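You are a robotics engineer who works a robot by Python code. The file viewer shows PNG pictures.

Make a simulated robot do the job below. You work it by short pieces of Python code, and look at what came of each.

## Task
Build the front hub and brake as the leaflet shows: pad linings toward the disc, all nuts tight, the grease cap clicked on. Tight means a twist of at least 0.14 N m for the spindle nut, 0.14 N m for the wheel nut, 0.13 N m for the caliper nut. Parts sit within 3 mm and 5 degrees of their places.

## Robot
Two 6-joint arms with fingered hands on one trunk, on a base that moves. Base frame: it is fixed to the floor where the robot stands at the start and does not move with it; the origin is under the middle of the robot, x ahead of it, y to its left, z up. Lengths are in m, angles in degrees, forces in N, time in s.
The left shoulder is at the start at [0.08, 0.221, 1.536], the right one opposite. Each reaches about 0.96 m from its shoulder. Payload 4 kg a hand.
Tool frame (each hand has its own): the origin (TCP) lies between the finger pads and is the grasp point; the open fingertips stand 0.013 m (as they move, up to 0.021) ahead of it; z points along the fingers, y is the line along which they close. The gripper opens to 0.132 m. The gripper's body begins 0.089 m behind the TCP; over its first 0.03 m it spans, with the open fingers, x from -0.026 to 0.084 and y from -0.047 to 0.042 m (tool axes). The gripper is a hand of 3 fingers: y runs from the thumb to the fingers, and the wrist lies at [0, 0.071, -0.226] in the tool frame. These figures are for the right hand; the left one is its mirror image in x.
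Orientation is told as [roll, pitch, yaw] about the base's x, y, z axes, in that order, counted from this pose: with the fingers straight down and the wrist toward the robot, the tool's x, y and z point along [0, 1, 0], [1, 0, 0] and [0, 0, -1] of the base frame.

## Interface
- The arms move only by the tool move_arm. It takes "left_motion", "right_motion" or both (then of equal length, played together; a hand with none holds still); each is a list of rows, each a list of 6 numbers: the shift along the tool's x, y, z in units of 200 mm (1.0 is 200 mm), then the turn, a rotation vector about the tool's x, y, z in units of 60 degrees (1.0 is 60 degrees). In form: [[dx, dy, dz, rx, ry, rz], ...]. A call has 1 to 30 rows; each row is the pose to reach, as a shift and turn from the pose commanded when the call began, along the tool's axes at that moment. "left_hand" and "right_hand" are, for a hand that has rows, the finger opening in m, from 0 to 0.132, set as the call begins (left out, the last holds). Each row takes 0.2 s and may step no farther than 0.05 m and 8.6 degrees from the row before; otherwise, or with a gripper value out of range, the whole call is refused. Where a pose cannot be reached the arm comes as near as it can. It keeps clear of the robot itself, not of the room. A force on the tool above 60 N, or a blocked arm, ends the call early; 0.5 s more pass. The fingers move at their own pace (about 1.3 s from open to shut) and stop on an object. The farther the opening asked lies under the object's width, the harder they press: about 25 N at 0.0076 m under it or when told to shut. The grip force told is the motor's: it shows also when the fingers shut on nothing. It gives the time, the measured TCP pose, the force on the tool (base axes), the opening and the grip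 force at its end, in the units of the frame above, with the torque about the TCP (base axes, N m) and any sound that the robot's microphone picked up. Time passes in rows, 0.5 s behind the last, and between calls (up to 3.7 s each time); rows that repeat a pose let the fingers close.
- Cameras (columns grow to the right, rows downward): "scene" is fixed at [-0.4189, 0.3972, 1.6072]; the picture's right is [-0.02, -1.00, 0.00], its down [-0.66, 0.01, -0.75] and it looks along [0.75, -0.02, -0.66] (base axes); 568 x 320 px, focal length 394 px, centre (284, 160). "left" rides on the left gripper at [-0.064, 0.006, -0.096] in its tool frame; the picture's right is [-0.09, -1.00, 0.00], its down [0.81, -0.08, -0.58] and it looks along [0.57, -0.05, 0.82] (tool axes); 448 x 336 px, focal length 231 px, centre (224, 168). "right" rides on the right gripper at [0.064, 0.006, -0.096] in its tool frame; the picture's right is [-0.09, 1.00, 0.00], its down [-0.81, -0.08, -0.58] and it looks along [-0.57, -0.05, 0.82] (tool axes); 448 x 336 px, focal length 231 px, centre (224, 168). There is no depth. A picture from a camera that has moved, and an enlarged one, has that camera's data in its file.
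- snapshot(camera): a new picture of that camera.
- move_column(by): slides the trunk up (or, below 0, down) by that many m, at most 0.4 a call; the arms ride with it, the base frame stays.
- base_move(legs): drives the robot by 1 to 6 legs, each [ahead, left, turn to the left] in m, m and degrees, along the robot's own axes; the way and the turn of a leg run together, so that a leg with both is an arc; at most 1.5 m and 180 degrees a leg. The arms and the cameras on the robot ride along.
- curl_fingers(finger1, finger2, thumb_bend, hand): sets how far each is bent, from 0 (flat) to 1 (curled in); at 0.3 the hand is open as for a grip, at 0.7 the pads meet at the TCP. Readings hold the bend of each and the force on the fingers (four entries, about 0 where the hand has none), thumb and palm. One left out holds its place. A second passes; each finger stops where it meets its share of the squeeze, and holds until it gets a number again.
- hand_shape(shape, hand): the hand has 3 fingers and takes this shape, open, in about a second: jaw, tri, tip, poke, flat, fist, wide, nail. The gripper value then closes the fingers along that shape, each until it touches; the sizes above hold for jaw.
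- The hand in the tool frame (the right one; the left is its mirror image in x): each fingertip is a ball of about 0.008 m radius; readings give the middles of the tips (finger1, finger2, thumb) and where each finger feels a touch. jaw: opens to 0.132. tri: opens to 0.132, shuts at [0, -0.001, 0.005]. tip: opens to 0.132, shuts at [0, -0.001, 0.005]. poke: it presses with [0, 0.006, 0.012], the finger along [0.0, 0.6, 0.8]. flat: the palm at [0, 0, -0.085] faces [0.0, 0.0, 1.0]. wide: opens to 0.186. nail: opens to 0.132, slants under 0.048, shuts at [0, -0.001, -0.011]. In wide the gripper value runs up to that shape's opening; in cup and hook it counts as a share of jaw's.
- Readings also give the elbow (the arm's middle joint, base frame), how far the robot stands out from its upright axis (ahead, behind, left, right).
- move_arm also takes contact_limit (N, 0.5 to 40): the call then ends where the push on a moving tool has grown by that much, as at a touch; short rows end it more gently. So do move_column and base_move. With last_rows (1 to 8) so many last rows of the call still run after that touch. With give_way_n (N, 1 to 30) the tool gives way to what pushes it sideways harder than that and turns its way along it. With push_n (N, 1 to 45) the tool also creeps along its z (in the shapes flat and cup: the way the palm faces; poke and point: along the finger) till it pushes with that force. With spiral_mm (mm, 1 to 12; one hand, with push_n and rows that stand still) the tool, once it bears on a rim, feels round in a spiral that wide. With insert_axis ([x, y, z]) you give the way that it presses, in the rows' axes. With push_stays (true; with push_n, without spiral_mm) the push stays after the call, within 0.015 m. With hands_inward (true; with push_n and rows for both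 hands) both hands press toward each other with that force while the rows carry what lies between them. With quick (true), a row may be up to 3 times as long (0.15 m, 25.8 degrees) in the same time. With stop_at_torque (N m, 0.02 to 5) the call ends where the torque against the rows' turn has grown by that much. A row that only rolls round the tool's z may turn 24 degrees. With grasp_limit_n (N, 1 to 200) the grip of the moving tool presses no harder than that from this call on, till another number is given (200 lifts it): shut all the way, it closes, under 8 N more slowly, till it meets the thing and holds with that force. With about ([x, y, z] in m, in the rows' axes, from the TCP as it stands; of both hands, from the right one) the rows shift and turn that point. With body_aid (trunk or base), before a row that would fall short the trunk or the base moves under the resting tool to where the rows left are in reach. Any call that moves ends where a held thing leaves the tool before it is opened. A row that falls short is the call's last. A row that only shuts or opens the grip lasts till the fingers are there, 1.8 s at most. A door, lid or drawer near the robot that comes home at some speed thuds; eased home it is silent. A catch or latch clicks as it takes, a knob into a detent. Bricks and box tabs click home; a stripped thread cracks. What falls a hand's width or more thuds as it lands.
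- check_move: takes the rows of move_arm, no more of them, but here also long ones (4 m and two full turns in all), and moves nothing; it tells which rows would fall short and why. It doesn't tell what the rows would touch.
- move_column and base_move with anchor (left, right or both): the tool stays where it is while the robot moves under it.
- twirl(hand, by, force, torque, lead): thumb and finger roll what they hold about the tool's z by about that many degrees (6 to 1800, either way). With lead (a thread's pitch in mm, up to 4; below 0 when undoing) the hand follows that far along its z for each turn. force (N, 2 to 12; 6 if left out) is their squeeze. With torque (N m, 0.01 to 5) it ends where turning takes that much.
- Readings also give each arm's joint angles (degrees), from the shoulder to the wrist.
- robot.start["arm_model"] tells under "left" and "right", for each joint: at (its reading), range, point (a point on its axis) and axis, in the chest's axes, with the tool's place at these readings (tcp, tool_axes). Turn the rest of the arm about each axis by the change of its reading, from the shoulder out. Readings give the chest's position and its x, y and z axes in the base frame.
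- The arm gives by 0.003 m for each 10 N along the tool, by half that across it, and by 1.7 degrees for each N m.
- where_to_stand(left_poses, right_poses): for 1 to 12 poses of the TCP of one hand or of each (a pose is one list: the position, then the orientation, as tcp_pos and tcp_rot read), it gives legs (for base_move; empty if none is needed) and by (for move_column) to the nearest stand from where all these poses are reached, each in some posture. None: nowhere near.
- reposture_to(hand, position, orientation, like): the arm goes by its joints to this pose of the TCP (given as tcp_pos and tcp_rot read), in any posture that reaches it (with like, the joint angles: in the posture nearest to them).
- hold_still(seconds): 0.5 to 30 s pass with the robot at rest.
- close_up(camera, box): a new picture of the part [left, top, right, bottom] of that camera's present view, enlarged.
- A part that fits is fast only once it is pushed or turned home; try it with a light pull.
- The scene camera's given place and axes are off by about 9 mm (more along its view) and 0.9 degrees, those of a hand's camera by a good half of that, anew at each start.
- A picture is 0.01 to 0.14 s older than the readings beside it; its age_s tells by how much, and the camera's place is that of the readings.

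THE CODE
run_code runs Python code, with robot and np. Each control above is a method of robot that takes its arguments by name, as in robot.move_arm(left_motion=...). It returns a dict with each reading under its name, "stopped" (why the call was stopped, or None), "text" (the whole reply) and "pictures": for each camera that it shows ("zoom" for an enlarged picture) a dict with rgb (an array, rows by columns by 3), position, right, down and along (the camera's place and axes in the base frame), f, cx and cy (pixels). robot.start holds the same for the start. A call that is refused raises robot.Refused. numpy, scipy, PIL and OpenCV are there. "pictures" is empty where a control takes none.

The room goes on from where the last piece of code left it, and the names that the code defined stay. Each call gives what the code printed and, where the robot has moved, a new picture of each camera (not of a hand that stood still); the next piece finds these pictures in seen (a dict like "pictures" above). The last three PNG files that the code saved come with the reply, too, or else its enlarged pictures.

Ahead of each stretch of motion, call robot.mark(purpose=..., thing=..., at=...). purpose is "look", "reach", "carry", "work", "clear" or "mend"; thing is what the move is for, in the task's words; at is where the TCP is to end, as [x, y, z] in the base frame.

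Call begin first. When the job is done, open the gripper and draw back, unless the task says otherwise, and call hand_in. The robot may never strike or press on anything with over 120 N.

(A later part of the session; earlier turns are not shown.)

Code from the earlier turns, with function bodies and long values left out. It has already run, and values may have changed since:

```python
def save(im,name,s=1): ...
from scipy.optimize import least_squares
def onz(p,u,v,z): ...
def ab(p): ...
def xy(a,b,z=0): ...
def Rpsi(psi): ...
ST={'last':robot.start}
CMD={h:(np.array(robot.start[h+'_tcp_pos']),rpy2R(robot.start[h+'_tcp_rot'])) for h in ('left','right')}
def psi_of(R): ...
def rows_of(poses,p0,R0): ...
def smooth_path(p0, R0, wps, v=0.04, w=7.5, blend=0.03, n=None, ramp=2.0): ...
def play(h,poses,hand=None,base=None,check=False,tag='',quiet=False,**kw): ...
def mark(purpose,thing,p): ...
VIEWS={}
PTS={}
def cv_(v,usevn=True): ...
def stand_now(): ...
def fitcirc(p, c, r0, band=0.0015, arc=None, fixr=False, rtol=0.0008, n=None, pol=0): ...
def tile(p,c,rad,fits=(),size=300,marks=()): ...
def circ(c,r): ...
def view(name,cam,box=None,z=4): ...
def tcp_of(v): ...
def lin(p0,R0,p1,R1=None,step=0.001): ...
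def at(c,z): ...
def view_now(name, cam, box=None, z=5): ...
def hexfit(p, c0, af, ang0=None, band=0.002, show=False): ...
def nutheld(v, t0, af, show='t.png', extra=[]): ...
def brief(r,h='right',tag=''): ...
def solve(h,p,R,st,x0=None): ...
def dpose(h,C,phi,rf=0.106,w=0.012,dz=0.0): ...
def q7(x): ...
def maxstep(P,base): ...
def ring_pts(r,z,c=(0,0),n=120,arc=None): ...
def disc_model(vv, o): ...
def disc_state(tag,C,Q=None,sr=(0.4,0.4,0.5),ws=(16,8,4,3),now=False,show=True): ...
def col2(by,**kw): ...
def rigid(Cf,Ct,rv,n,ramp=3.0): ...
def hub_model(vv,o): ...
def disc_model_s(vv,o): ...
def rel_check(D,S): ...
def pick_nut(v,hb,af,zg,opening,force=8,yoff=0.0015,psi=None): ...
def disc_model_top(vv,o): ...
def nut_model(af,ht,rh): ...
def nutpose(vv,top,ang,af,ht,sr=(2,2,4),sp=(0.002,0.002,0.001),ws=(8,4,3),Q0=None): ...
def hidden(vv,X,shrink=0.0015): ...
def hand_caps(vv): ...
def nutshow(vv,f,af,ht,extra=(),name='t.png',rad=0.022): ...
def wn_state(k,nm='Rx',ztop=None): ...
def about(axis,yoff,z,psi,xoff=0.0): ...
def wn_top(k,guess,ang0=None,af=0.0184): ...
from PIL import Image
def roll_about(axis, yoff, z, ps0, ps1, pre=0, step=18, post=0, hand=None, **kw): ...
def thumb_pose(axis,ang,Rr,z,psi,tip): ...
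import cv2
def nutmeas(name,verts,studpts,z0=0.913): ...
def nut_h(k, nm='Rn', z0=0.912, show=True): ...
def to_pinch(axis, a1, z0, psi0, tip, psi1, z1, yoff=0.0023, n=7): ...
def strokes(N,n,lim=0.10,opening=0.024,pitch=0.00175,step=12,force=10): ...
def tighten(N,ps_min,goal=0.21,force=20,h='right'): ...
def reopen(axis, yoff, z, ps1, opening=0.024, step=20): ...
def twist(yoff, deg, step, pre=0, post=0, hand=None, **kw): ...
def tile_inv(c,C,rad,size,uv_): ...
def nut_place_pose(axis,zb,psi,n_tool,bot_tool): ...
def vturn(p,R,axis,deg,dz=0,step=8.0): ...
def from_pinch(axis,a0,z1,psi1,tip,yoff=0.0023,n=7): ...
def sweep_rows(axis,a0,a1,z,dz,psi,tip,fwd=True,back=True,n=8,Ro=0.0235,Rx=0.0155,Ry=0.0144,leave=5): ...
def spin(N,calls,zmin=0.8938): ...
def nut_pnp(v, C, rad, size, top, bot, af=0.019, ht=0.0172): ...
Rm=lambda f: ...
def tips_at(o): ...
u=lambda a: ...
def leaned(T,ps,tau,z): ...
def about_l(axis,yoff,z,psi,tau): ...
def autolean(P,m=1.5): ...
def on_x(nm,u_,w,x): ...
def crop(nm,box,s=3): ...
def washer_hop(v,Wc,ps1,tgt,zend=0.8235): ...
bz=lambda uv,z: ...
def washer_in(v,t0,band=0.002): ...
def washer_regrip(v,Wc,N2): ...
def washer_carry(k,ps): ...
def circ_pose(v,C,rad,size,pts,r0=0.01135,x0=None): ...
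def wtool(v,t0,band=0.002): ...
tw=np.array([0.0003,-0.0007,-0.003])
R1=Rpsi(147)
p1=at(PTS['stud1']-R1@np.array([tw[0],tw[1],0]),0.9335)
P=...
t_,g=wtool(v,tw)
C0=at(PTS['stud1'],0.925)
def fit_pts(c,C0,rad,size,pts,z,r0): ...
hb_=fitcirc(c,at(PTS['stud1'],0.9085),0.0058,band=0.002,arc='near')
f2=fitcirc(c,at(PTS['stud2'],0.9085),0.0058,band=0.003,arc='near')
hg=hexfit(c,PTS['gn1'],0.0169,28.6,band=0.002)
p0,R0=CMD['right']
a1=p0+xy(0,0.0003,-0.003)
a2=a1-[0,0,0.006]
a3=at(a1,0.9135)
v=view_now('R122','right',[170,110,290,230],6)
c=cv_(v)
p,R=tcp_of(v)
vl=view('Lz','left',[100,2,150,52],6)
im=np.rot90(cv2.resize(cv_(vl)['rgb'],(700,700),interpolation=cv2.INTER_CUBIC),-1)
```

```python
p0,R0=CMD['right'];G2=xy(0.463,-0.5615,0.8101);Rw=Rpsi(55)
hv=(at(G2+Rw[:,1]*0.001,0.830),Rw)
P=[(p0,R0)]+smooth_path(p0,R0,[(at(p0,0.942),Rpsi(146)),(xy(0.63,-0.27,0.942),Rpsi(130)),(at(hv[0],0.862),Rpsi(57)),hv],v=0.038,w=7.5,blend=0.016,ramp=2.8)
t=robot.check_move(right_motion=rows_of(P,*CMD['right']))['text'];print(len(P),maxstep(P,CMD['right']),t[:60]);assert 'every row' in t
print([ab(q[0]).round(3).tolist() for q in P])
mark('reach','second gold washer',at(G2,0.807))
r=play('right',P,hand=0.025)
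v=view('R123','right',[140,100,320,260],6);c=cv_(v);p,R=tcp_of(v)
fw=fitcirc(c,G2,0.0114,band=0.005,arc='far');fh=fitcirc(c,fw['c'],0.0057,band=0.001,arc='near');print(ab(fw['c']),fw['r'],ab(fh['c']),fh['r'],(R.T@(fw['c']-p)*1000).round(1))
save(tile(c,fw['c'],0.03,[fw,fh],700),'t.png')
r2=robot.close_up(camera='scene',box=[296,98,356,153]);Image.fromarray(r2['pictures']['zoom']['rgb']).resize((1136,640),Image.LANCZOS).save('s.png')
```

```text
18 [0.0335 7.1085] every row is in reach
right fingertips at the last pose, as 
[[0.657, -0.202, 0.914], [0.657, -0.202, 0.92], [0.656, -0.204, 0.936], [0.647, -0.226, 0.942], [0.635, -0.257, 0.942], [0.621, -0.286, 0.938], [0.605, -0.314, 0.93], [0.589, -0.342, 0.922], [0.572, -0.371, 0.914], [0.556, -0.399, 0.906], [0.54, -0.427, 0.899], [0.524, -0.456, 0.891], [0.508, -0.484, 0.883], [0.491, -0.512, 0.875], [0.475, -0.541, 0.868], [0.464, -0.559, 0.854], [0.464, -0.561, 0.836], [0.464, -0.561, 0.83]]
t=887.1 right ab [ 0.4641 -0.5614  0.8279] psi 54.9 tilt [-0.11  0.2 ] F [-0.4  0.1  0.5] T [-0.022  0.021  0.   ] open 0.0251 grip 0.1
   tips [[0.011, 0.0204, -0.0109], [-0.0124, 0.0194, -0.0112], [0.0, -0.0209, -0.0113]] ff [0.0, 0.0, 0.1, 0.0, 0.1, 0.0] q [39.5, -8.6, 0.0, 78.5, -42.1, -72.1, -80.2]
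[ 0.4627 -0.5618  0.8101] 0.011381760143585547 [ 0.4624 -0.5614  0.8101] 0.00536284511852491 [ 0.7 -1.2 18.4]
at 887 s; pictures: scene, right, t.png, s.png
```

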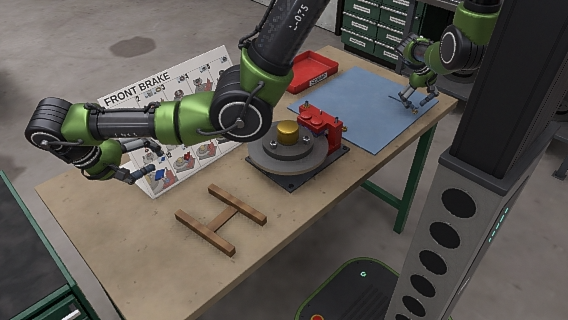

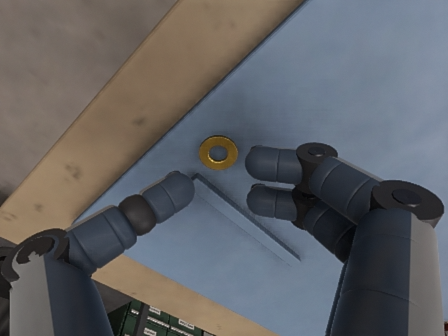

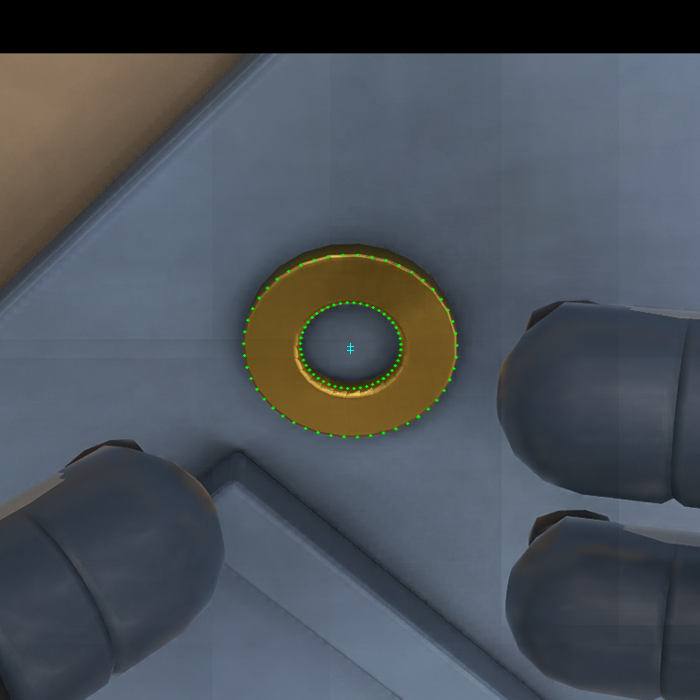

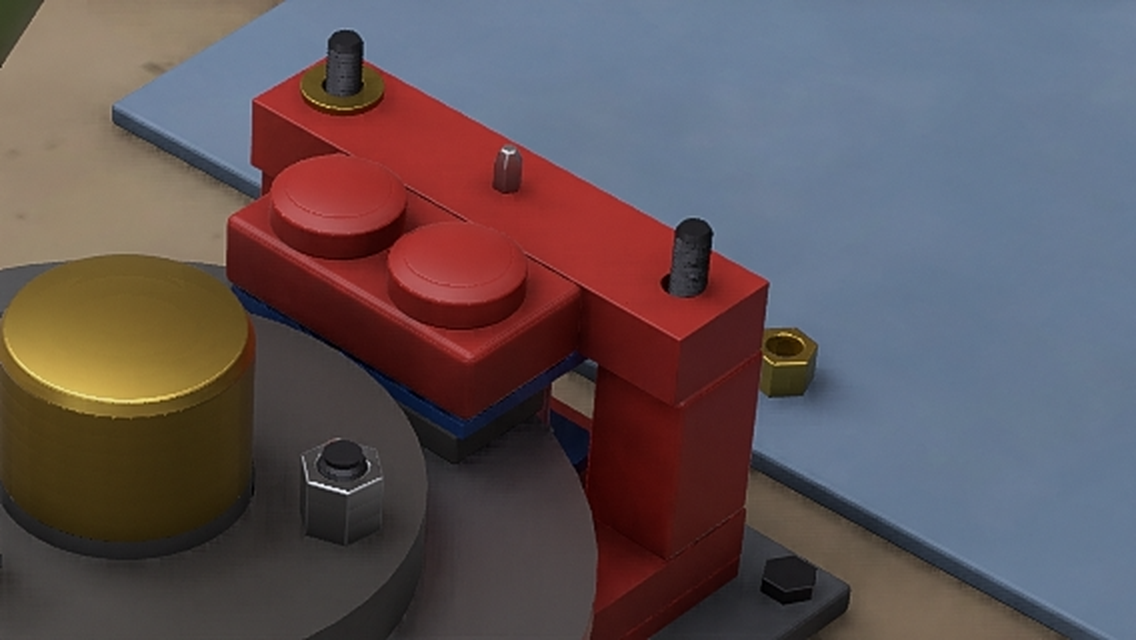

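```python
CMD['right']=tcp_of(v);p0,R0=CMD['right'];Rg=Rpsi(55);pg=at(fw['c']+Rg[:,1]*0.001,0.8085)
r=play('right',smooth_path(p0,R0,[(pg,Rg)],n=4,ramp=1.5),quiet=True);brief(r)
r=play('right',[(pg,Rg)]*3,push_n=3.5,quiet=True);brief(r)
r=play('right',[CMD['right']]*3,hand=0.0,grasp_limit_n=5,push_n=3)
ok=r.get('right_touch') is not None and all(t_ is not None for t_ in r['right_touch']) and 0.008<r['right_opening']<0.0115
if ok:
    p0,R0=CMD['right'];R1=Rpsi(112);p1=at(PTS['stud2']-R1@np.array([0.0003,-0.0007,0]),0.9335);a=p0+[0,0,0.008]
    P=[(a,R0)]+smooth_path(a,R0,[(at(p0+xy(0.002,0.015),0.835),Rpsi(57)),(xy(0.51,-0.35,0.865),Rpsi(92)),(xy(0.525,-0.27,0.943),Rpsi(108)),(at(p1,0.945),R1),(p1,R1)],v=0.042,w=7.5,blend=0.016,ramp=2.2)
    t=robot.check_move(right_motion=rows_of(P,*CMD['right']))['text'];assert 'every row' in t,t
    print(len(P),[ab(q[0]).round(3).tolist() for q in P])
    mark('carry','second gold washer',at(p1,0.9135))
    r=play('right',P)
v=view('R124','right');c=cv_(v);p,R=tcp_of(v);t_,g=wtool(v,tw)
save((np.clip(tile(c,at(PTS['stud2'],0.925),0.022,[g,circ(at(PTS['stud2'],0.9267),0.0042),circ(at(PTS['stud2'],0.909),0.005)],900)/255.,0,1)**0.65*280).clip(0,255).astype(np.uint8),'t.png')
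```

```text
t=888.2 [ 0.4629 -0.5606  0.8077] psi 55 F [-0.1 -0.6 -0.2] Tz -0.03 open 0.0251 grip 0.2 [0.0, 0.1, 0.1]  []
 t=889.4 [ 0.4631 -0.5604  0.8053] psi 55 F [ 0.1 -0.1  2.5] Tz -0.03 open 0.0254 grip 0.1 [0.0, 0.0, 2.7]  []
t=891.0 right ab [ 0.4632 -0.5603  0.8058] psi 54.9 tilt [ 0.02 -0.14] F [1.  0.6 2.5] T [ 0.015 -0.014 -0.02 ] open 0.0109 grip 4.6
   tips [[0.0114, 0.0119, -0.0106], [-0.0124, 0.0138, -0.0111], [-0.0008, -0.0141, -0.0113]] ff [2.5, 2.5, 0.0, 0.0, 5.6, 0.0] q [39.5, -7.3, 0.0, 73.1, -43.4, -68.8, -76.8]
   >> right_touch: [[0.0072, 0.0083, -0.003], [-0.0067, 0.009, -0.0036], [0.0005, -0.0126, -0.0032]]
14 [[0.463, -0.56, 0.814], [0.464, -0.555, 0.821], [0.467, -0.536, 0.836], [0.476, -0.499, 0.842], [0.484, -0.461, 0.848], [0.493, -0.424, 0.854], [0.502, -0.386, 0.859], [0.51, -0.35, 0.868], [0.515, -0.321, 0.893], [0.521, -0.293, 0.92], [0.526, -0.263, 0.942], [0.532, -0.225, 0.944], [0.535, -0.203, 0.941], [0.535, -0.202, 0.934]]
t=894.3 right ab [ 0.5321 -0.1995  0.9332] psi 111.9 tilt [-0.22  0.02] F [-0.6  0.3 -0.1] T [0.021 0.022 0.02 ] open 0.0095 grip 5.6
   tips [[0.0115, 0.0129, -0.0113], [-0.0123, 0.0134, -0.0105], [-0.0008, -0.0141, -0.0113]] ff [2.9, 1.8, 0.1, 0.0, 4.2, 0.0] q [-39.4, -13.2, 0.0, 100.9, -38.4, -99.4, -75.0]
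   >> right_touch: [[0.0067, 0.0083, -0.0031], [-0.0067, 0.0074, -0.003], [0.0019, -0.0119, -0.0017]]
washer in tool [ 2.09 -0.25 -4.4 ] 0.75 0.62
at 894 s; pictures: scene, right, t.png
```

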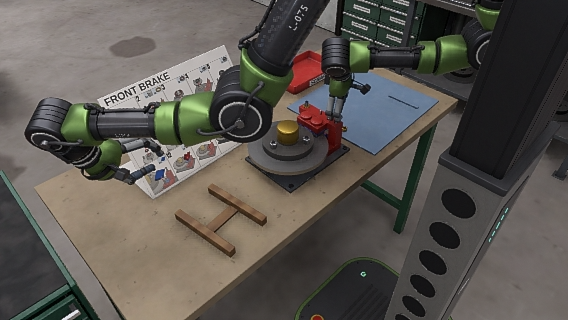

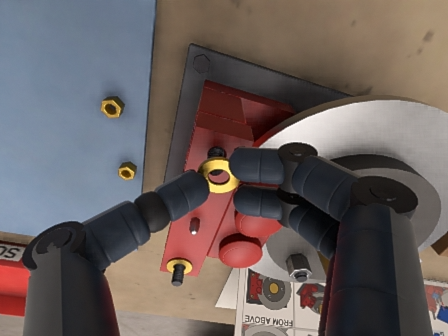

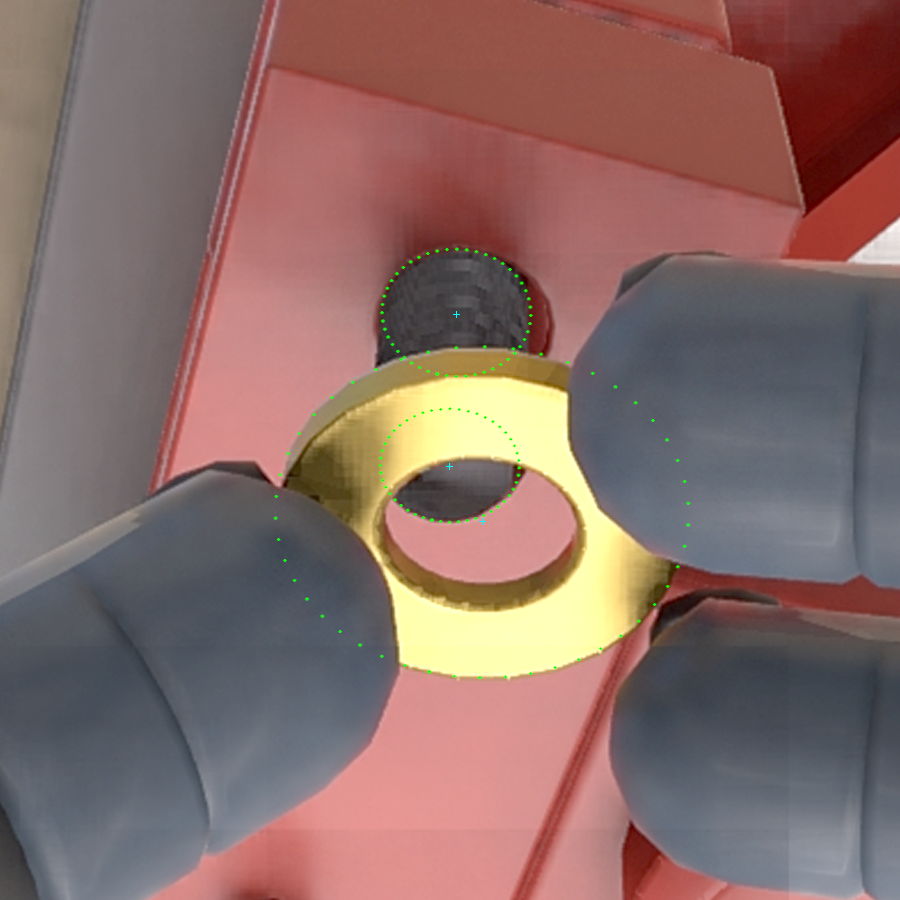

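```python
C0=at(PTS['stud2'],0.925);S2=fit_pts(c,C0,0.022,900,[(395,497),(420,515),(452,521),(490,512),(517,480)],0.9267,0.0042)
Wc=onz(c,*tile_inv(c,C0,0.022,900,(481,533)),p[2]+0.0028);print(ab(S2),ab(Wc),(R.T@(Wc-p)*1000).round(1),ab(p),ab(CMD['right'][0]))
sh=at(S2-Wc,0);p0,R0=CMD['right'];CMD['right']=((p0+p)/2,R0) if False else CMD['right']
a1=p0+sh-[0,0,0.002];a2=a1-[0,0,0.007];a3=at(a1,0.9135)
r=play('right',lin(p0,R0,a1,step=0.002)+lin(a1,R0,a2,step=0.0022)+lin(a2,R0,a3,step=0.004),contact_limit=2.5)
v=view_now('R125','right',[170,110,290,230],6);c=cv_(v);p,R=tcp_of(v)
save((np.clip(tile(c,p+R@tw,0.022,[],700)/255.,0,1)**0.65*280).clip(0,255).astype(np.uint8),'t.png')
```

```text
[ 0.5349 -0.2024  0.9267] [ 0.5324 -0.2011  0.9361] [ 0.1 -0.5 -2.8] [ 0.5323 -0.2006  0.9333] [ 0.535  -0.2017  0.9335]
t=896.4 right ab [ 0.5357 -0.202   0.9234] psi 111.9 tilt [-0.22  0.02] F [-0.4 -0.2 -0.4] T [ 0.021 -0.007  0.   ] open 0.0104 grip 5.7
   tips [[0.0115, 0.0129, -0.0113], [-0.0121, 0.0147, -0.01], [0.0003, -0.013, -0.0126]] ff [2.8, 2.9, 0.0, 0.0, 4.6, 0.0] q [-38.7, -12.9, 0.0, 99.3, -38.3, -97.9, -74.7]
   >> right_touch: [[0.0076, 0.0077, -0.006], [-0.0067, 0.0081, -0.0027], [0.0016, -0.0109, -0.0029]]
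   >> stopped in row 8 (right hand): the force on the tool changed by as much as was asked; the commanded pose now lies on the row's line, as far along as the tool got
at 896 s; pictures: scene, right, t.png
```

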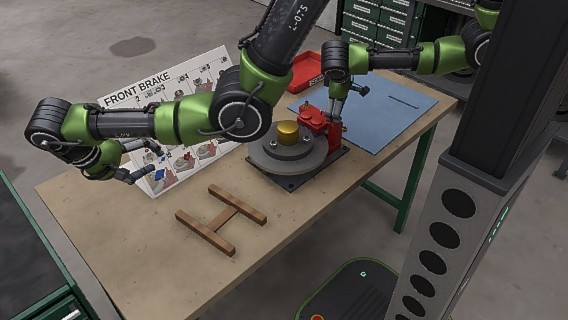

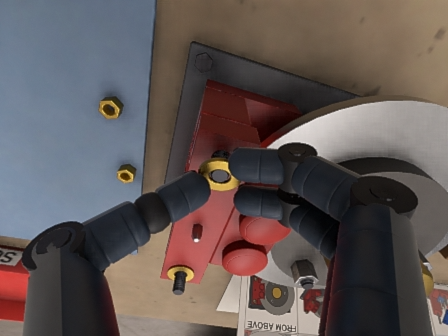

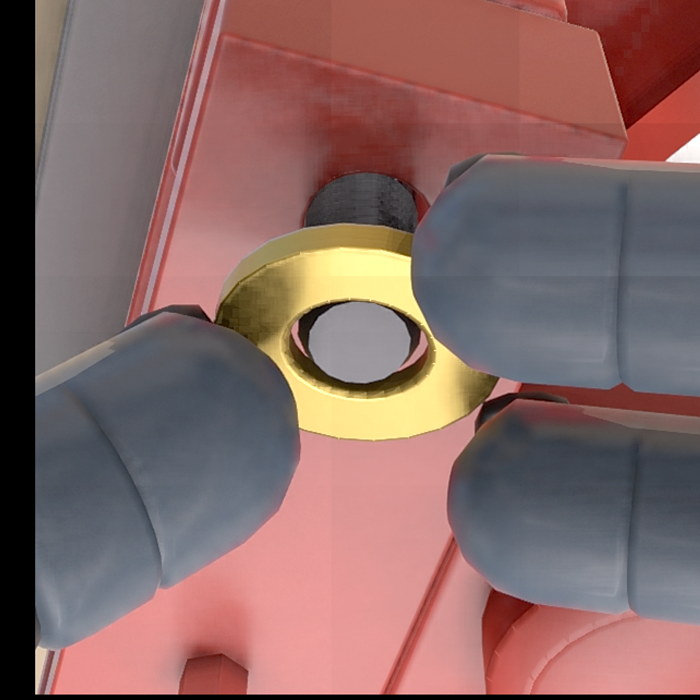

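```python
p0,R0=CMD['right'];a1=p0+R0[:,0]*0.0008-[0,0,0.0005];a3=at(a1,0.915)
r=play('right',[(a1,R0)]+lin(a1,R0,a3,step=0.002),contact_limit=2.5)
v=view_now('R126','right',[170,110,290,230],6);c=cv_(v);p,R=tcp_of(v)
save((np.clip(tile(c,p+R@tw,0.022,[],700)/255.,0,1)**0.65*280).clip(0,255).astype(np.uint8),'t.png')
```

```text
t=897.9 right ab [ 0.536  -0.2022  0.9161] psi 111.9 tilt [-0.22  0.02] F [ 0.5 -0.1  0.1] T [ 0.028  0.001 -0.01 ] open 0.0104 grip 5.0
   tips [[0.0115, 0.0129, -0.0113], [-0.0121, 0.0147, -0.01], [0.0003, -0.013, -0.0126]] ff [2.8, 3.0, 0.0, 0.1, 4.6, 0.0] q [-38.7, -12.7, 0.0, 97.7, -38.2, -96.8, -73.9]
   >> right_touch: [[0.0087, 0.0082, -0.0051], [-0.007, 0.0097, -0.003], [0.0011, -0.0105, -0.003]]
at 898 s; pictures: scene, right, t.png
```

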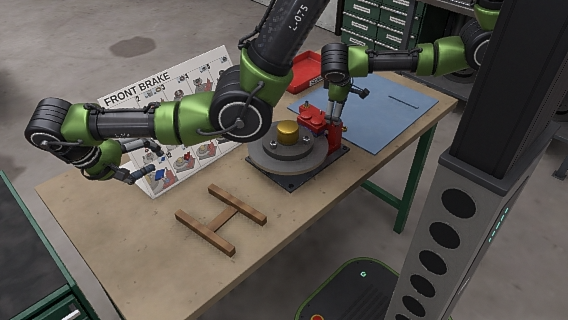

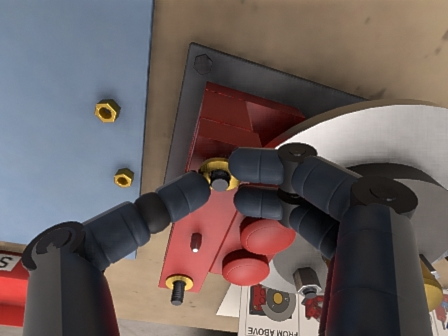

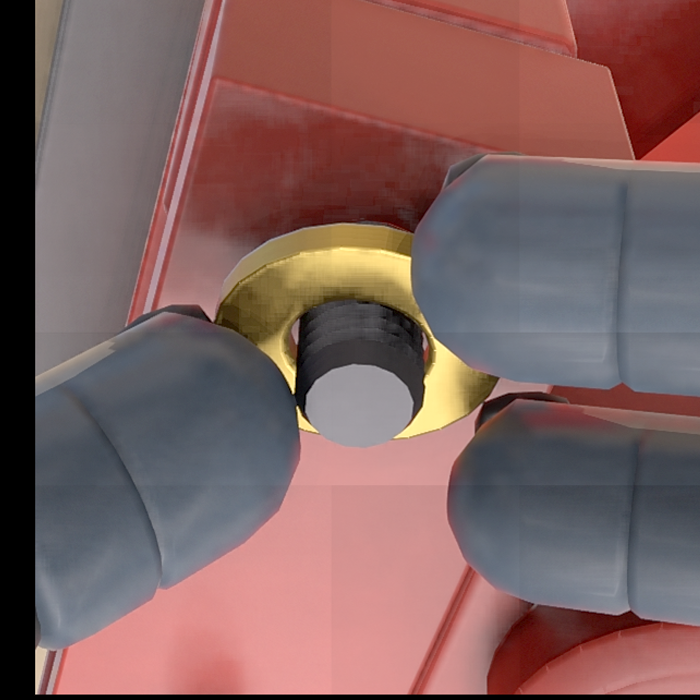

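```python
v=view_now('R127','right');c=cv_(v)
hg2=hexfit(c,xy(0.570,-0.301,0.8194),0.0166,None,band=0.005);hg1=hexfit(c,PTS['gn1'],0.0166,None,band=0.003);print(ab(hg2['c']),hg2['ang'],hg2['af'],hg2['score'],ab(hg1['c']),hg1['ang'])
ps=147+((hg2['ang']-147+30)%60-30);print(ps)
p0,R0=CMD['right'];Rw=Rpsi(ps);hv=(at(hg2['c']-Rw[:,1]*0.002,0.838),Rw)
P=[(p0,R0)]+smooth_path(p0,R0,[(at(p0,0.942),Rpsi(114)),(xy(0.56,-0.285,0.942),Rpsi(ps-8)),(at(hv[0],0.90),Rw),hv],v=0.03,w=7.5,blend=0.016,ramp=2.5)
t=robot.check_move(right_motion=rows_of(P,*CMD['right']))['text'];print(len(P),maxstep(P,CMD['right']),t[:60]);assert 'every row' in t
print([ab(q[0]).round(3).tolist() for q in P])
mark('reach','first gold nut',at(hg2['c'],0.807))
r=play('right',P,hand=0.026)
v=view('R128','right',[140,100,320,260],6);c=cv_(v);p,R=tcp_of(v);hb=hexfit(c,hg2['c'],0.0166,hg2['ang'],band=0.004)
print(ab(hb['c']),hb['ang'],hb['af'],hb['score'],(R.T@(hb['c']-p)*1000).round(1));save(tile(c,hb['c'],0.025,[],700,hb['V']),'t.png')
r2=robot.close_up(camera='scene',box=[296,98,356,153]);Image.fromarray(r2['pictures']['zoom']['rgb']).resize((1136,640),Image.LANCZOS).save('s.png')
```

```text
[ 0.5699 -0.298   0.8194] 19.395466825146663 0.016935832582543876 2.212845802307129 [ 0.6439 -0.2801  0.8194] 28.57562327652581
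139.39546682514666
11 [0.0295 5.9371] every row is in reach
right fingertips at the last pose, as 
[[0.535, -0.202, 0.915], [0.535, -0.202, 0.921], [0.536, -0.205, 0.936], [0.542, -0.226, 0.942], [0.551, -0.254, 0.942], [0.559, -0.28, 0.939], [0.567, -0.293, 0.918], [0.571, -0.299, 0.89], [0.571, -0.299, 0.862], [0.571, -0.299, 0.844], [0.571, -0.299, 0.838]]
t=901.4 right ab [ 0.5736 -0.2989  0.8402] psi 139.6 tilt [ 0.15 -0.13] F [ 1.2 -0.5 -0.1] T [ 0.014  0.    -0.04 ] open 0.0251 grip 0.1
   tips [[0.0129, 0.0213, -0.0116], [-0.0113, 0.0213, -0.01], [0.0, -0.0221, -0.0113]] ff [0.0, 0.0, 0.1, 0.1, 0.0, 0.0] q [-15.6, -15.8, 0.0, 86.6, -41.6, -53.5, -103.6]
[ 0.5712 -0.2971  0.8194] 19.31886986848876 0.016661596428586577 1.818880319595337 [ 0.3  3.2 20.8]
at 901 s; pictures: scene, right, t.png, s.png
```

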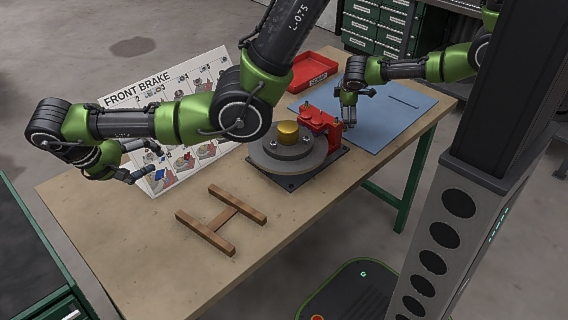

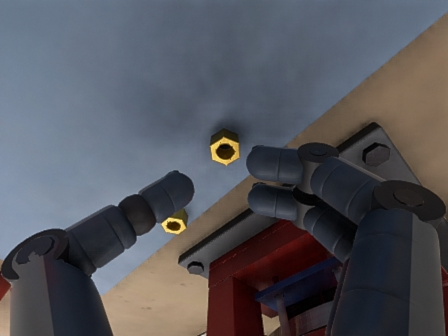

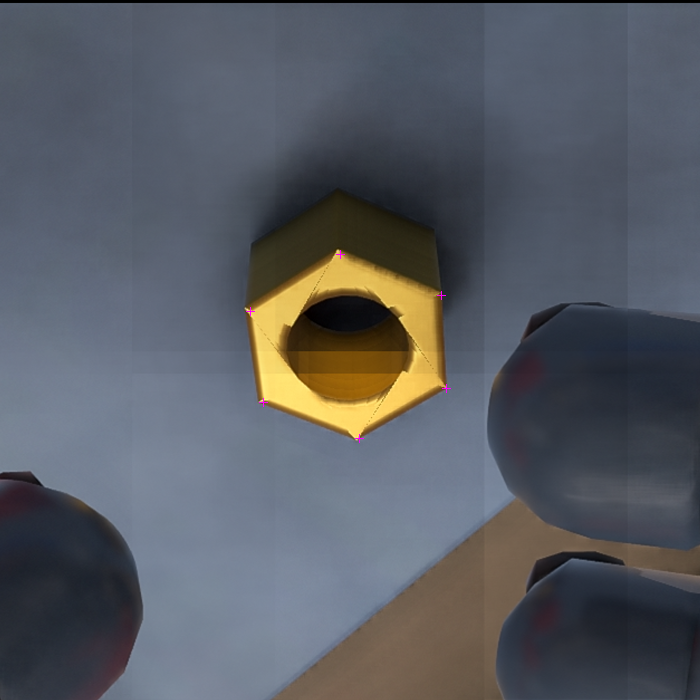

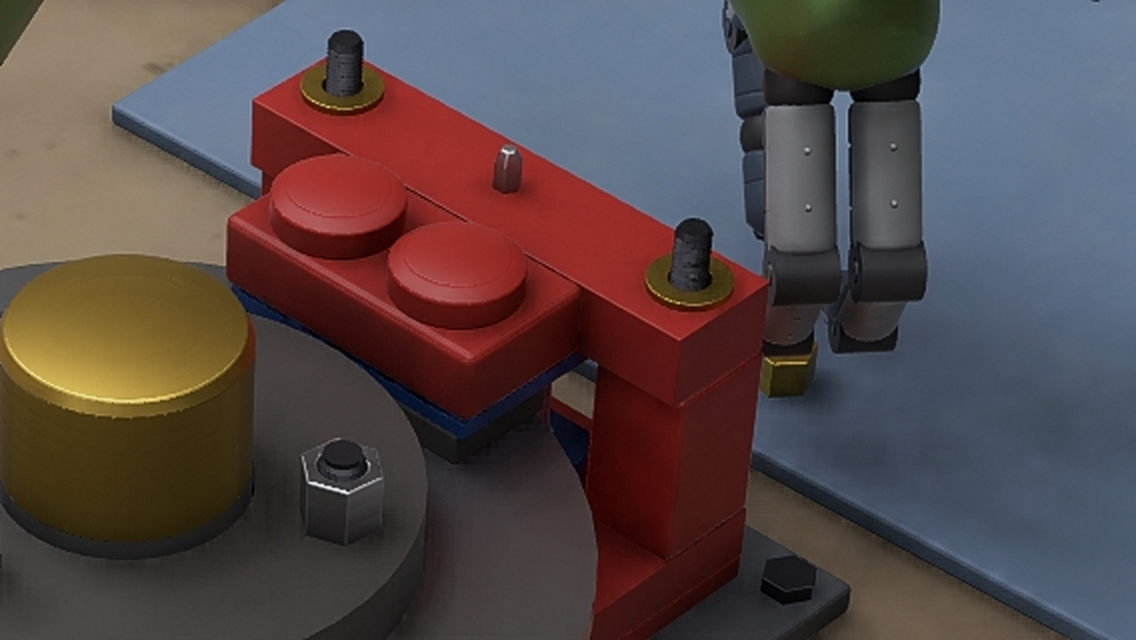

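```python
c=cv_(v)
save(tile(c,hb['c'],0.03,[],700,hb['V']),'a.png')
s_=robot.snapshot(camera='right')['pictures']['right'];save(s_['rgb'],'b.png',2)
s_=robot.close_up(camera='scene',box=[270,70,400,170])['pictures']['zoom'];save(s_['rgb'],'c.png',1)
```

```text
at 901 s; pictures: a.png, b.png, c.png
```

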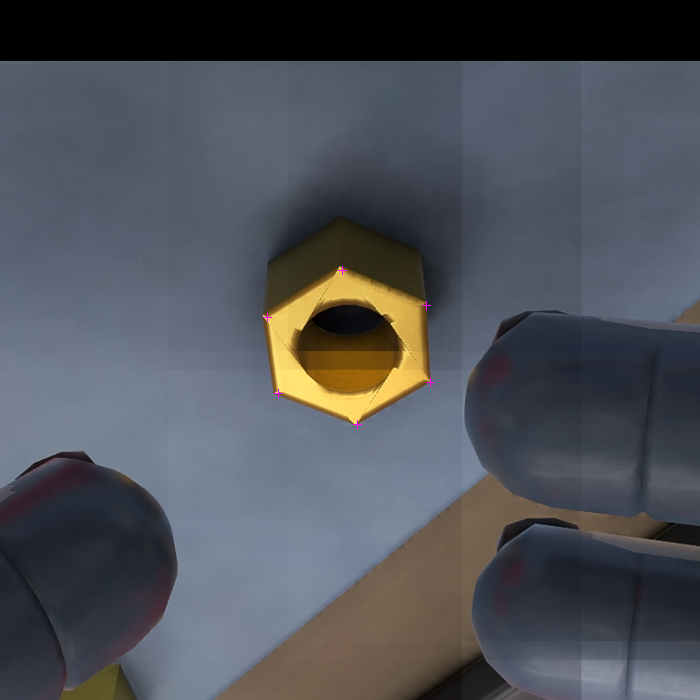

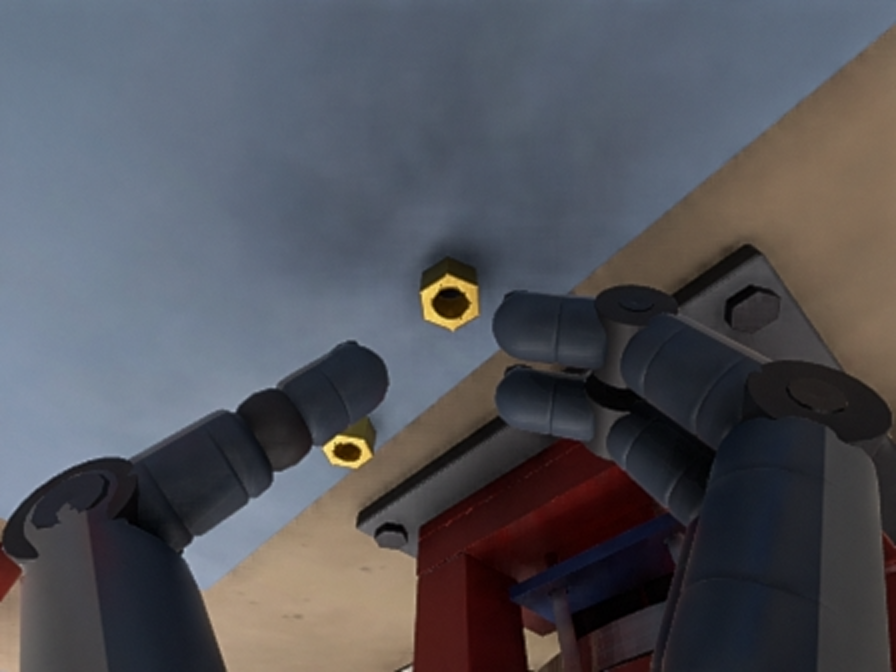

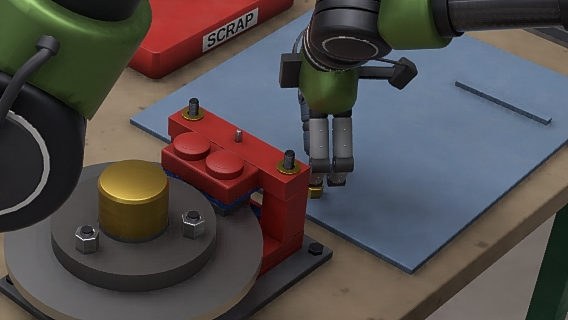

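```python
mark('reach','caliper nut',at(hb['c'],0.807))
v,h_,nt=pick_nut(v,hb,0.0167,0.8072,0.026,force=8,yoff=0.0025)
r=ST['last'];brief(r);print(nt, {k:r[k] for k in r if k.startswith('right') and ('tip' in k or 'touch' in k)})
```

```text
t=902.7 [ 0.5724 -0.2991  0.8058] psi 140 F [-0.5 -0.2  0.9] Tz -0.04 open 0.0251 grip 0.1 [0.0, 0.0, 0.9]  []
t=904.5 right ab [ 0.5724 -0.2991  0.8054] psi 139.6 tilt [ 0.22 -0.05] F [-0.1 -0.4  0.2] T [-0.028 -0.001  0.02 ] open 0.0093 grip 5.5
   tips [[0.0114, 0.0132, -0.0108], [-0.0124, 0.009, -0.0113], [-0.0002, -0.014, -0.0135]] ff [3.6, 3.6, 0.0, 0.0, 5.1, 0.1] q [-15.7, -13.4, 0.0, 78.6, -44.7, -49.4, -98.5]
   >> right_touch: [[0.006, 0.0094, -0.0087], [-0.0063, 0.0054, -0.0085], [0.0002, -0.0075, -0.012]]
nut in tool [  0.88   1.89 -12.84] by width [  0.82   1.88 -12.76] ang rel -0.4 af 16.69 score 1.29
 t=904.5 [ 0.5724 -0.2991  0.8054] psi 140 F [-0.1 -0.4  0.2] Tz 0.02 open 0.0093 grip 5.5 [3.6, 3.6, 5.1]  []
[ 0.0009  0.0019 -0.0128] {'right_fingertips': [[0.0114, 0.0132, -0.0108], [-0.0124, 0.009, -0.0113], [-0.0002, -0.014, -0.0135]], 'right_touch': [[0.006, 0.0094, -0.0087], [-0.0063, 0.0054, -0.0085], [0.0002, -0.0075, -0.012]]}
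at 905 s; pictures: scene, right, t.png
```

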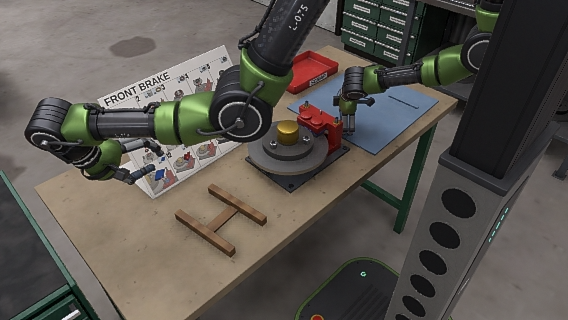

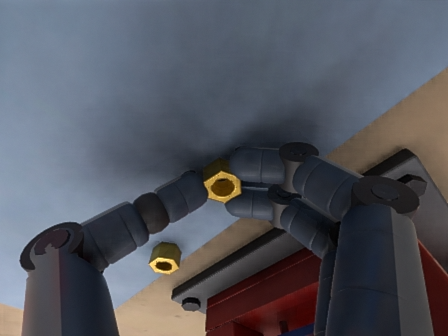

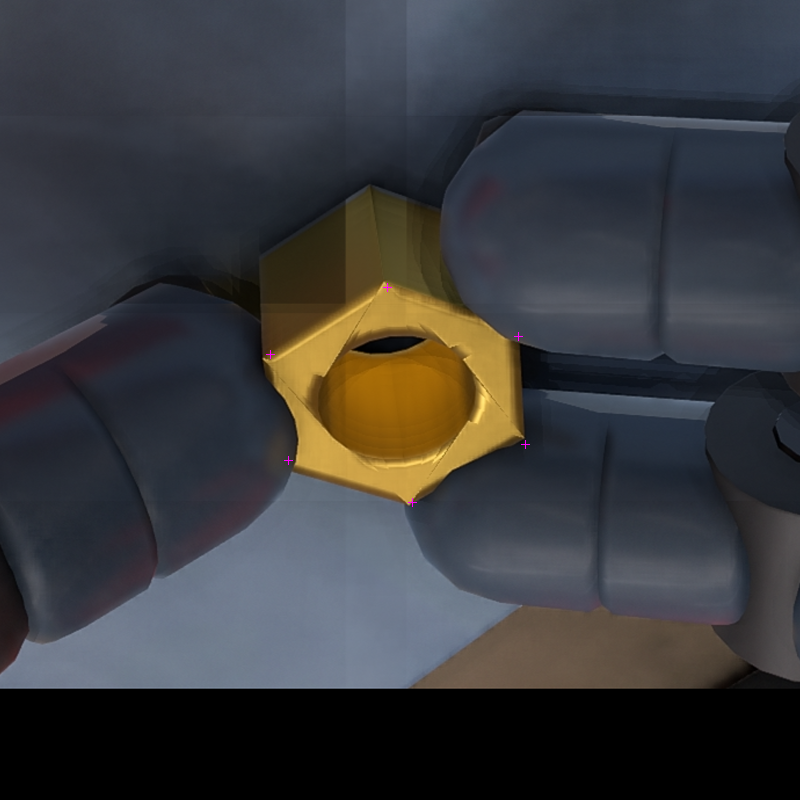

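```python
S2=PTS['stud2'].copy()
mark('carry','caliper nut',at(S2,0.932))
p0,R0=CMD['right']
r=play('right',smooth_path(p0,R0,[(p0+[0,0,0.02],R0)],v=0.008,ramp=1.5),quiet=True);brief(r)
v=view('Rx','right',[150,120,290,230],6);p,R=tcp_of(v)
h_=nutheld(v,nt,0.0167);print(r['right_fingertips'],r['right_touch'])
```

```text
t=906.0 [ 0.5729 -0.2987  0.8259] psi 140 F [0.7 0.7 0.3] Tz -0.02 open 0.0089 grip 5.4 [3.3, 3.5, 4.9]  []
nut in tool [  0.93   1.87 -12.84] by width [ -0.1    1.78 -11.61] ang rel 0.5 af 16.46 score 1.36
[[0.0114, 0.0132, -0.0108], [-0.0124, 0.009, -0.0113], [-0.0002, -0.014, -0.0135]] [[0.0057, 0.0095, -0.0086], [-0.0066, 0.0049, -0.0078], [0.0002, -0.0068, -0.0121]]
at 906 s; pictures: scene, right, t.png
```

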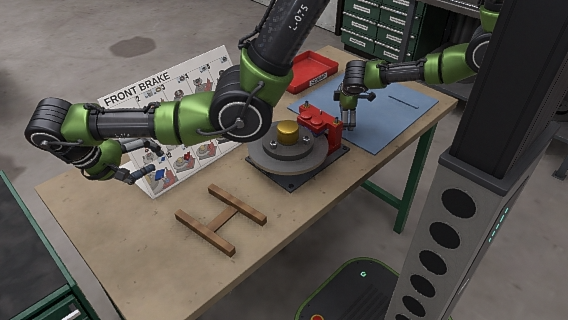

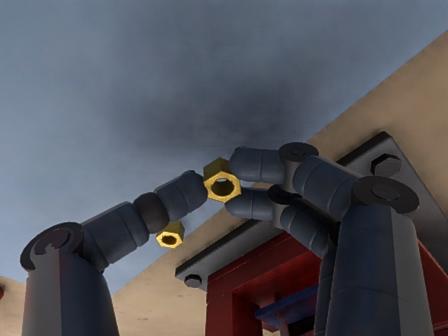

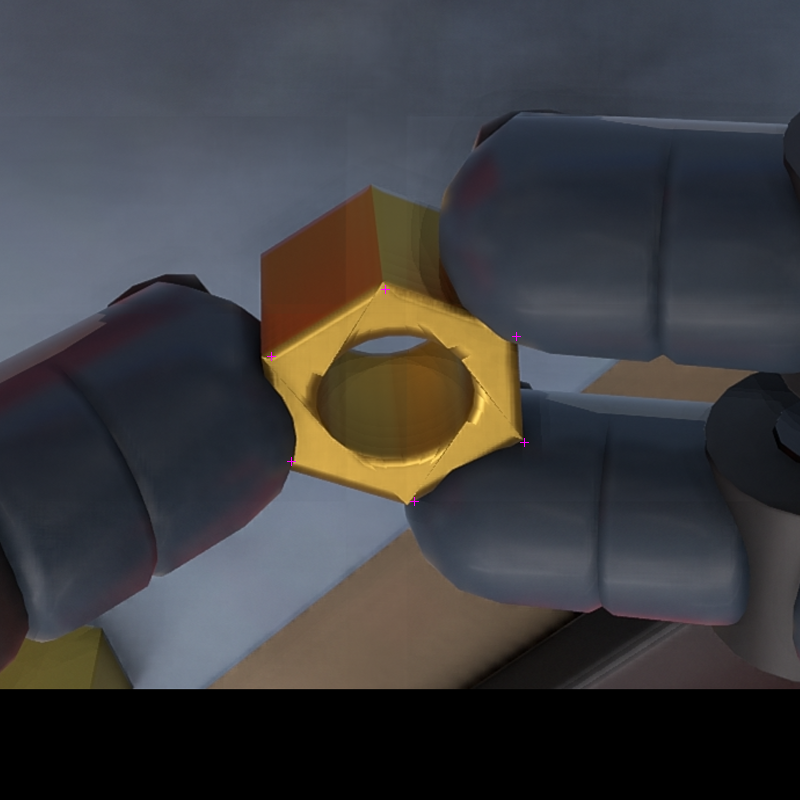

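```python
tt,nn=nut_pnp(v,h_['c'],0.022,800,{0:(383,283),1:(519,341),2:(523,440),3:(408,504),5:(264,361)},{0:(371,185),5:(260,254)},af=0.0169,ht=0.0124)
bt=tt-nn*0.0124
st=stand_now()
for ps in (60,70,78,90,120,140,160,180,198,210,220):
    print(ps,[ (round(float(solve('right',at(S,z),Rpsi(ps),st)[1]),1)) for S in (PTS['stud2'],PTS['stud1']) for z in (0.912,0.925,0.935,0.95)])
```

```text
top in tool [  1.4   1.7 -13.6] bottom [ 1.5  0.7 -1.2] lean in tool (x,y) deg [-0.8  4.4] rms 2.44
60 [-4.5, -6.6, -8.1, -10.5, 1.7, -0.5, -2.1, -4.5]
70 [-1.3, -3.3, -4.8, -7.0, 5.2, 3.2, 1.6, -0.7]
78 [1.8, -0.1, -1.6, -3.8, 8.5, 6.5, 5.0, 2.8]
90 [7.1, 5.3, 3.9, 1.8, 14.1, 12.2, 10.8, 8.7]
120 [23.8, 22.1, 20.9, 19.0, 31.1, 29.4, 28.1, 26.1]
140 [37.2, 35.6, 34.3, 32.4, 44.0, 42.3, 41.0, 38.9]
160 [43.8, 41.3, 39.4, 36.6, 47.0, 45.6, 44.7, 43.2]
180 [35.7, 34.5, 33.6, 32.4, 20.4, 19.5, 18.9, 18.0]
198 [4.9, 4.4, 4.1, 3.7, -6.6, -6.6, -6.7, -6.7]
210 [2.8, 2.5, 2.2, 1.9, 13.5, 12.9, 12.4, 11.7]
220 [21.3, 20.4, 19.8, 18.9, 28.7, 27.6, 26.8, 25.7]
at 906 s; pictures: none, as the robot has not moved
```

```python
t0_,n0_=nut_pnp(VIEWS['R128'],hb['c'],0.03,700,{0:(341,266),1:(426,305),2:(430,381),3:(357,425),4:(277,393),5:(264,317)},{0:(340,215),1:(422,252),5:(267,263)},af=0.0169,ht=0.0124)
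c=cv_(v);save(tile(c,h_['c'],0.014,[],1000),'a.png')
```

```text
top in tool [ 0.7  3.1 20.3] bottom [ 0.5  3.1 32.7] lean in tool (x,y) deg [0.9 0.1] rms 1.47
at 906 s; pictures: a.png
```

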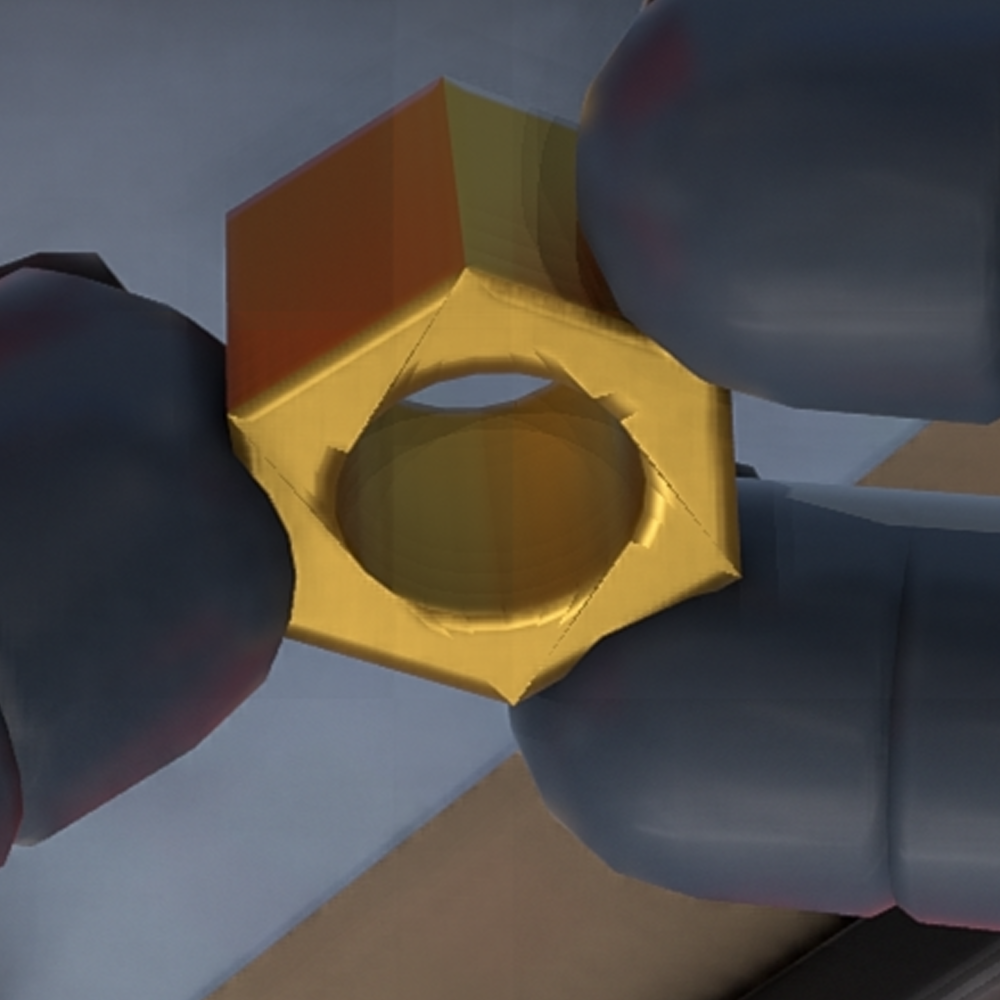

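```python
tt,nn=nut_pnp(v,h_['c'],0.014,1000,{0:(467,267),2:(741,576),3:(514,706),5:(228,417)},{0:(443,77),5:(227,214)},af=0.0169,ht=0.0124)
bt=tt-nn*0.0124
CMD['right']=tcp_of(v);p0,R0=CMD['right']
ph,Rh=nut_place_pose(S2,0.935,196,nn,bt);print(ab(ph),ab(p0))
P=smooth_path(p0,R0,[(at(p0,0.905),R0),(at(p0*0.8+ph*0.2,0.957),Rpsi(156)),(at(ph,0.957),Rh),(ph,Rh)],v=0.025,blend=0.015)
for q,R_ in P: print(ab(q).round(4),round(psi_of(R_)))
play('right',P,check=True);
```

```text
top in tool [  1.4   1.6 -13.3] bottom [ 1.2  0.6 -1. ] lean in tool (x,y) deg [1.2 4.6] rms 0.59
[ 0.5352 -0.2012  0.934 ] [ 0.5723 -0.2986  0.8264]
[ 0.5723 -0.2986  0.8325] 140
[ 0.5723 -0.2986  0.8507] 140
[ 0.5723 -0.2986  0.8751] 140
[ 0.5721 -0.2979  0.8992] 140
[ 0.5699 -0.2921  0.9224] 145
[ 0.5666 -0.2836  0.9447] 152
[ 0.5624 -0.2725  0.9566] 159
[ 0.557  -0.2584  0.957 ] 167
[ 0.5517 -0.2443  0.957 ] 174
[ 0.5463 -0.2302  0.957 ] -179
[ 0.5409 -0.2161  0.957 ] -172
[ 0.5363 -0.2041  0.9534] -166
[ 0.5352 -0.2012  0.9401] -164
[ 0.5352 -0.2012  0.934 ] -164
14 rows: every row is in reach
right fingertips at the last pose, as now bent (base frame): [[0.532, 0.205, 0.947], [0.513, 0.221, 0.946], [0.535, 0.235, 0.947]]
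at 906 s; pictures: scene
```

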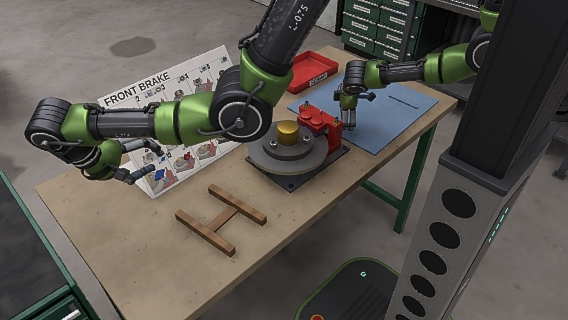

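```python
r=play('right',P,quiet=True);brief(r);print(r['right_joints'] if 'right_joints' in r else [k for k in r if 'joint' in k])
v=view('R130','right',[150,120,290,230],6);p,R=tcp_of(v);c=cv_(v)
print(ab(p),ab(p+R@bt),ab(R@nn))
save(tile(c,p+R@tt,0.022,[circ(at(S2,0.9267),0.0042),circ(at(S2,0.9114),0.005)],900,[p+R@tt]),'a.png')
s_=robot.close_up(camera='scene',box=[296,98,356,153])['pictures']['zoom'];save(s_['rgb'],'c.png',1)
```

```text
t=909.3 [ 0.5332 -0.2018  0.9355] psi -164 F [-0.3  0.7 -0.3] Tz 0.06 open 0.0084 grip 5.2 [4.4, 3.6, 4.3]  []
['left_joint angles', 'right_joint angles', "right joints allow a turn about the tool's z of"]
[ 0.5334 -0.2024  0.9354] [ 0.5331 -0.2037  0.9365] [ 0.0012 -0.0006  1.    ]
at 909 s; pictures: scene, right, a.png, c.png
```

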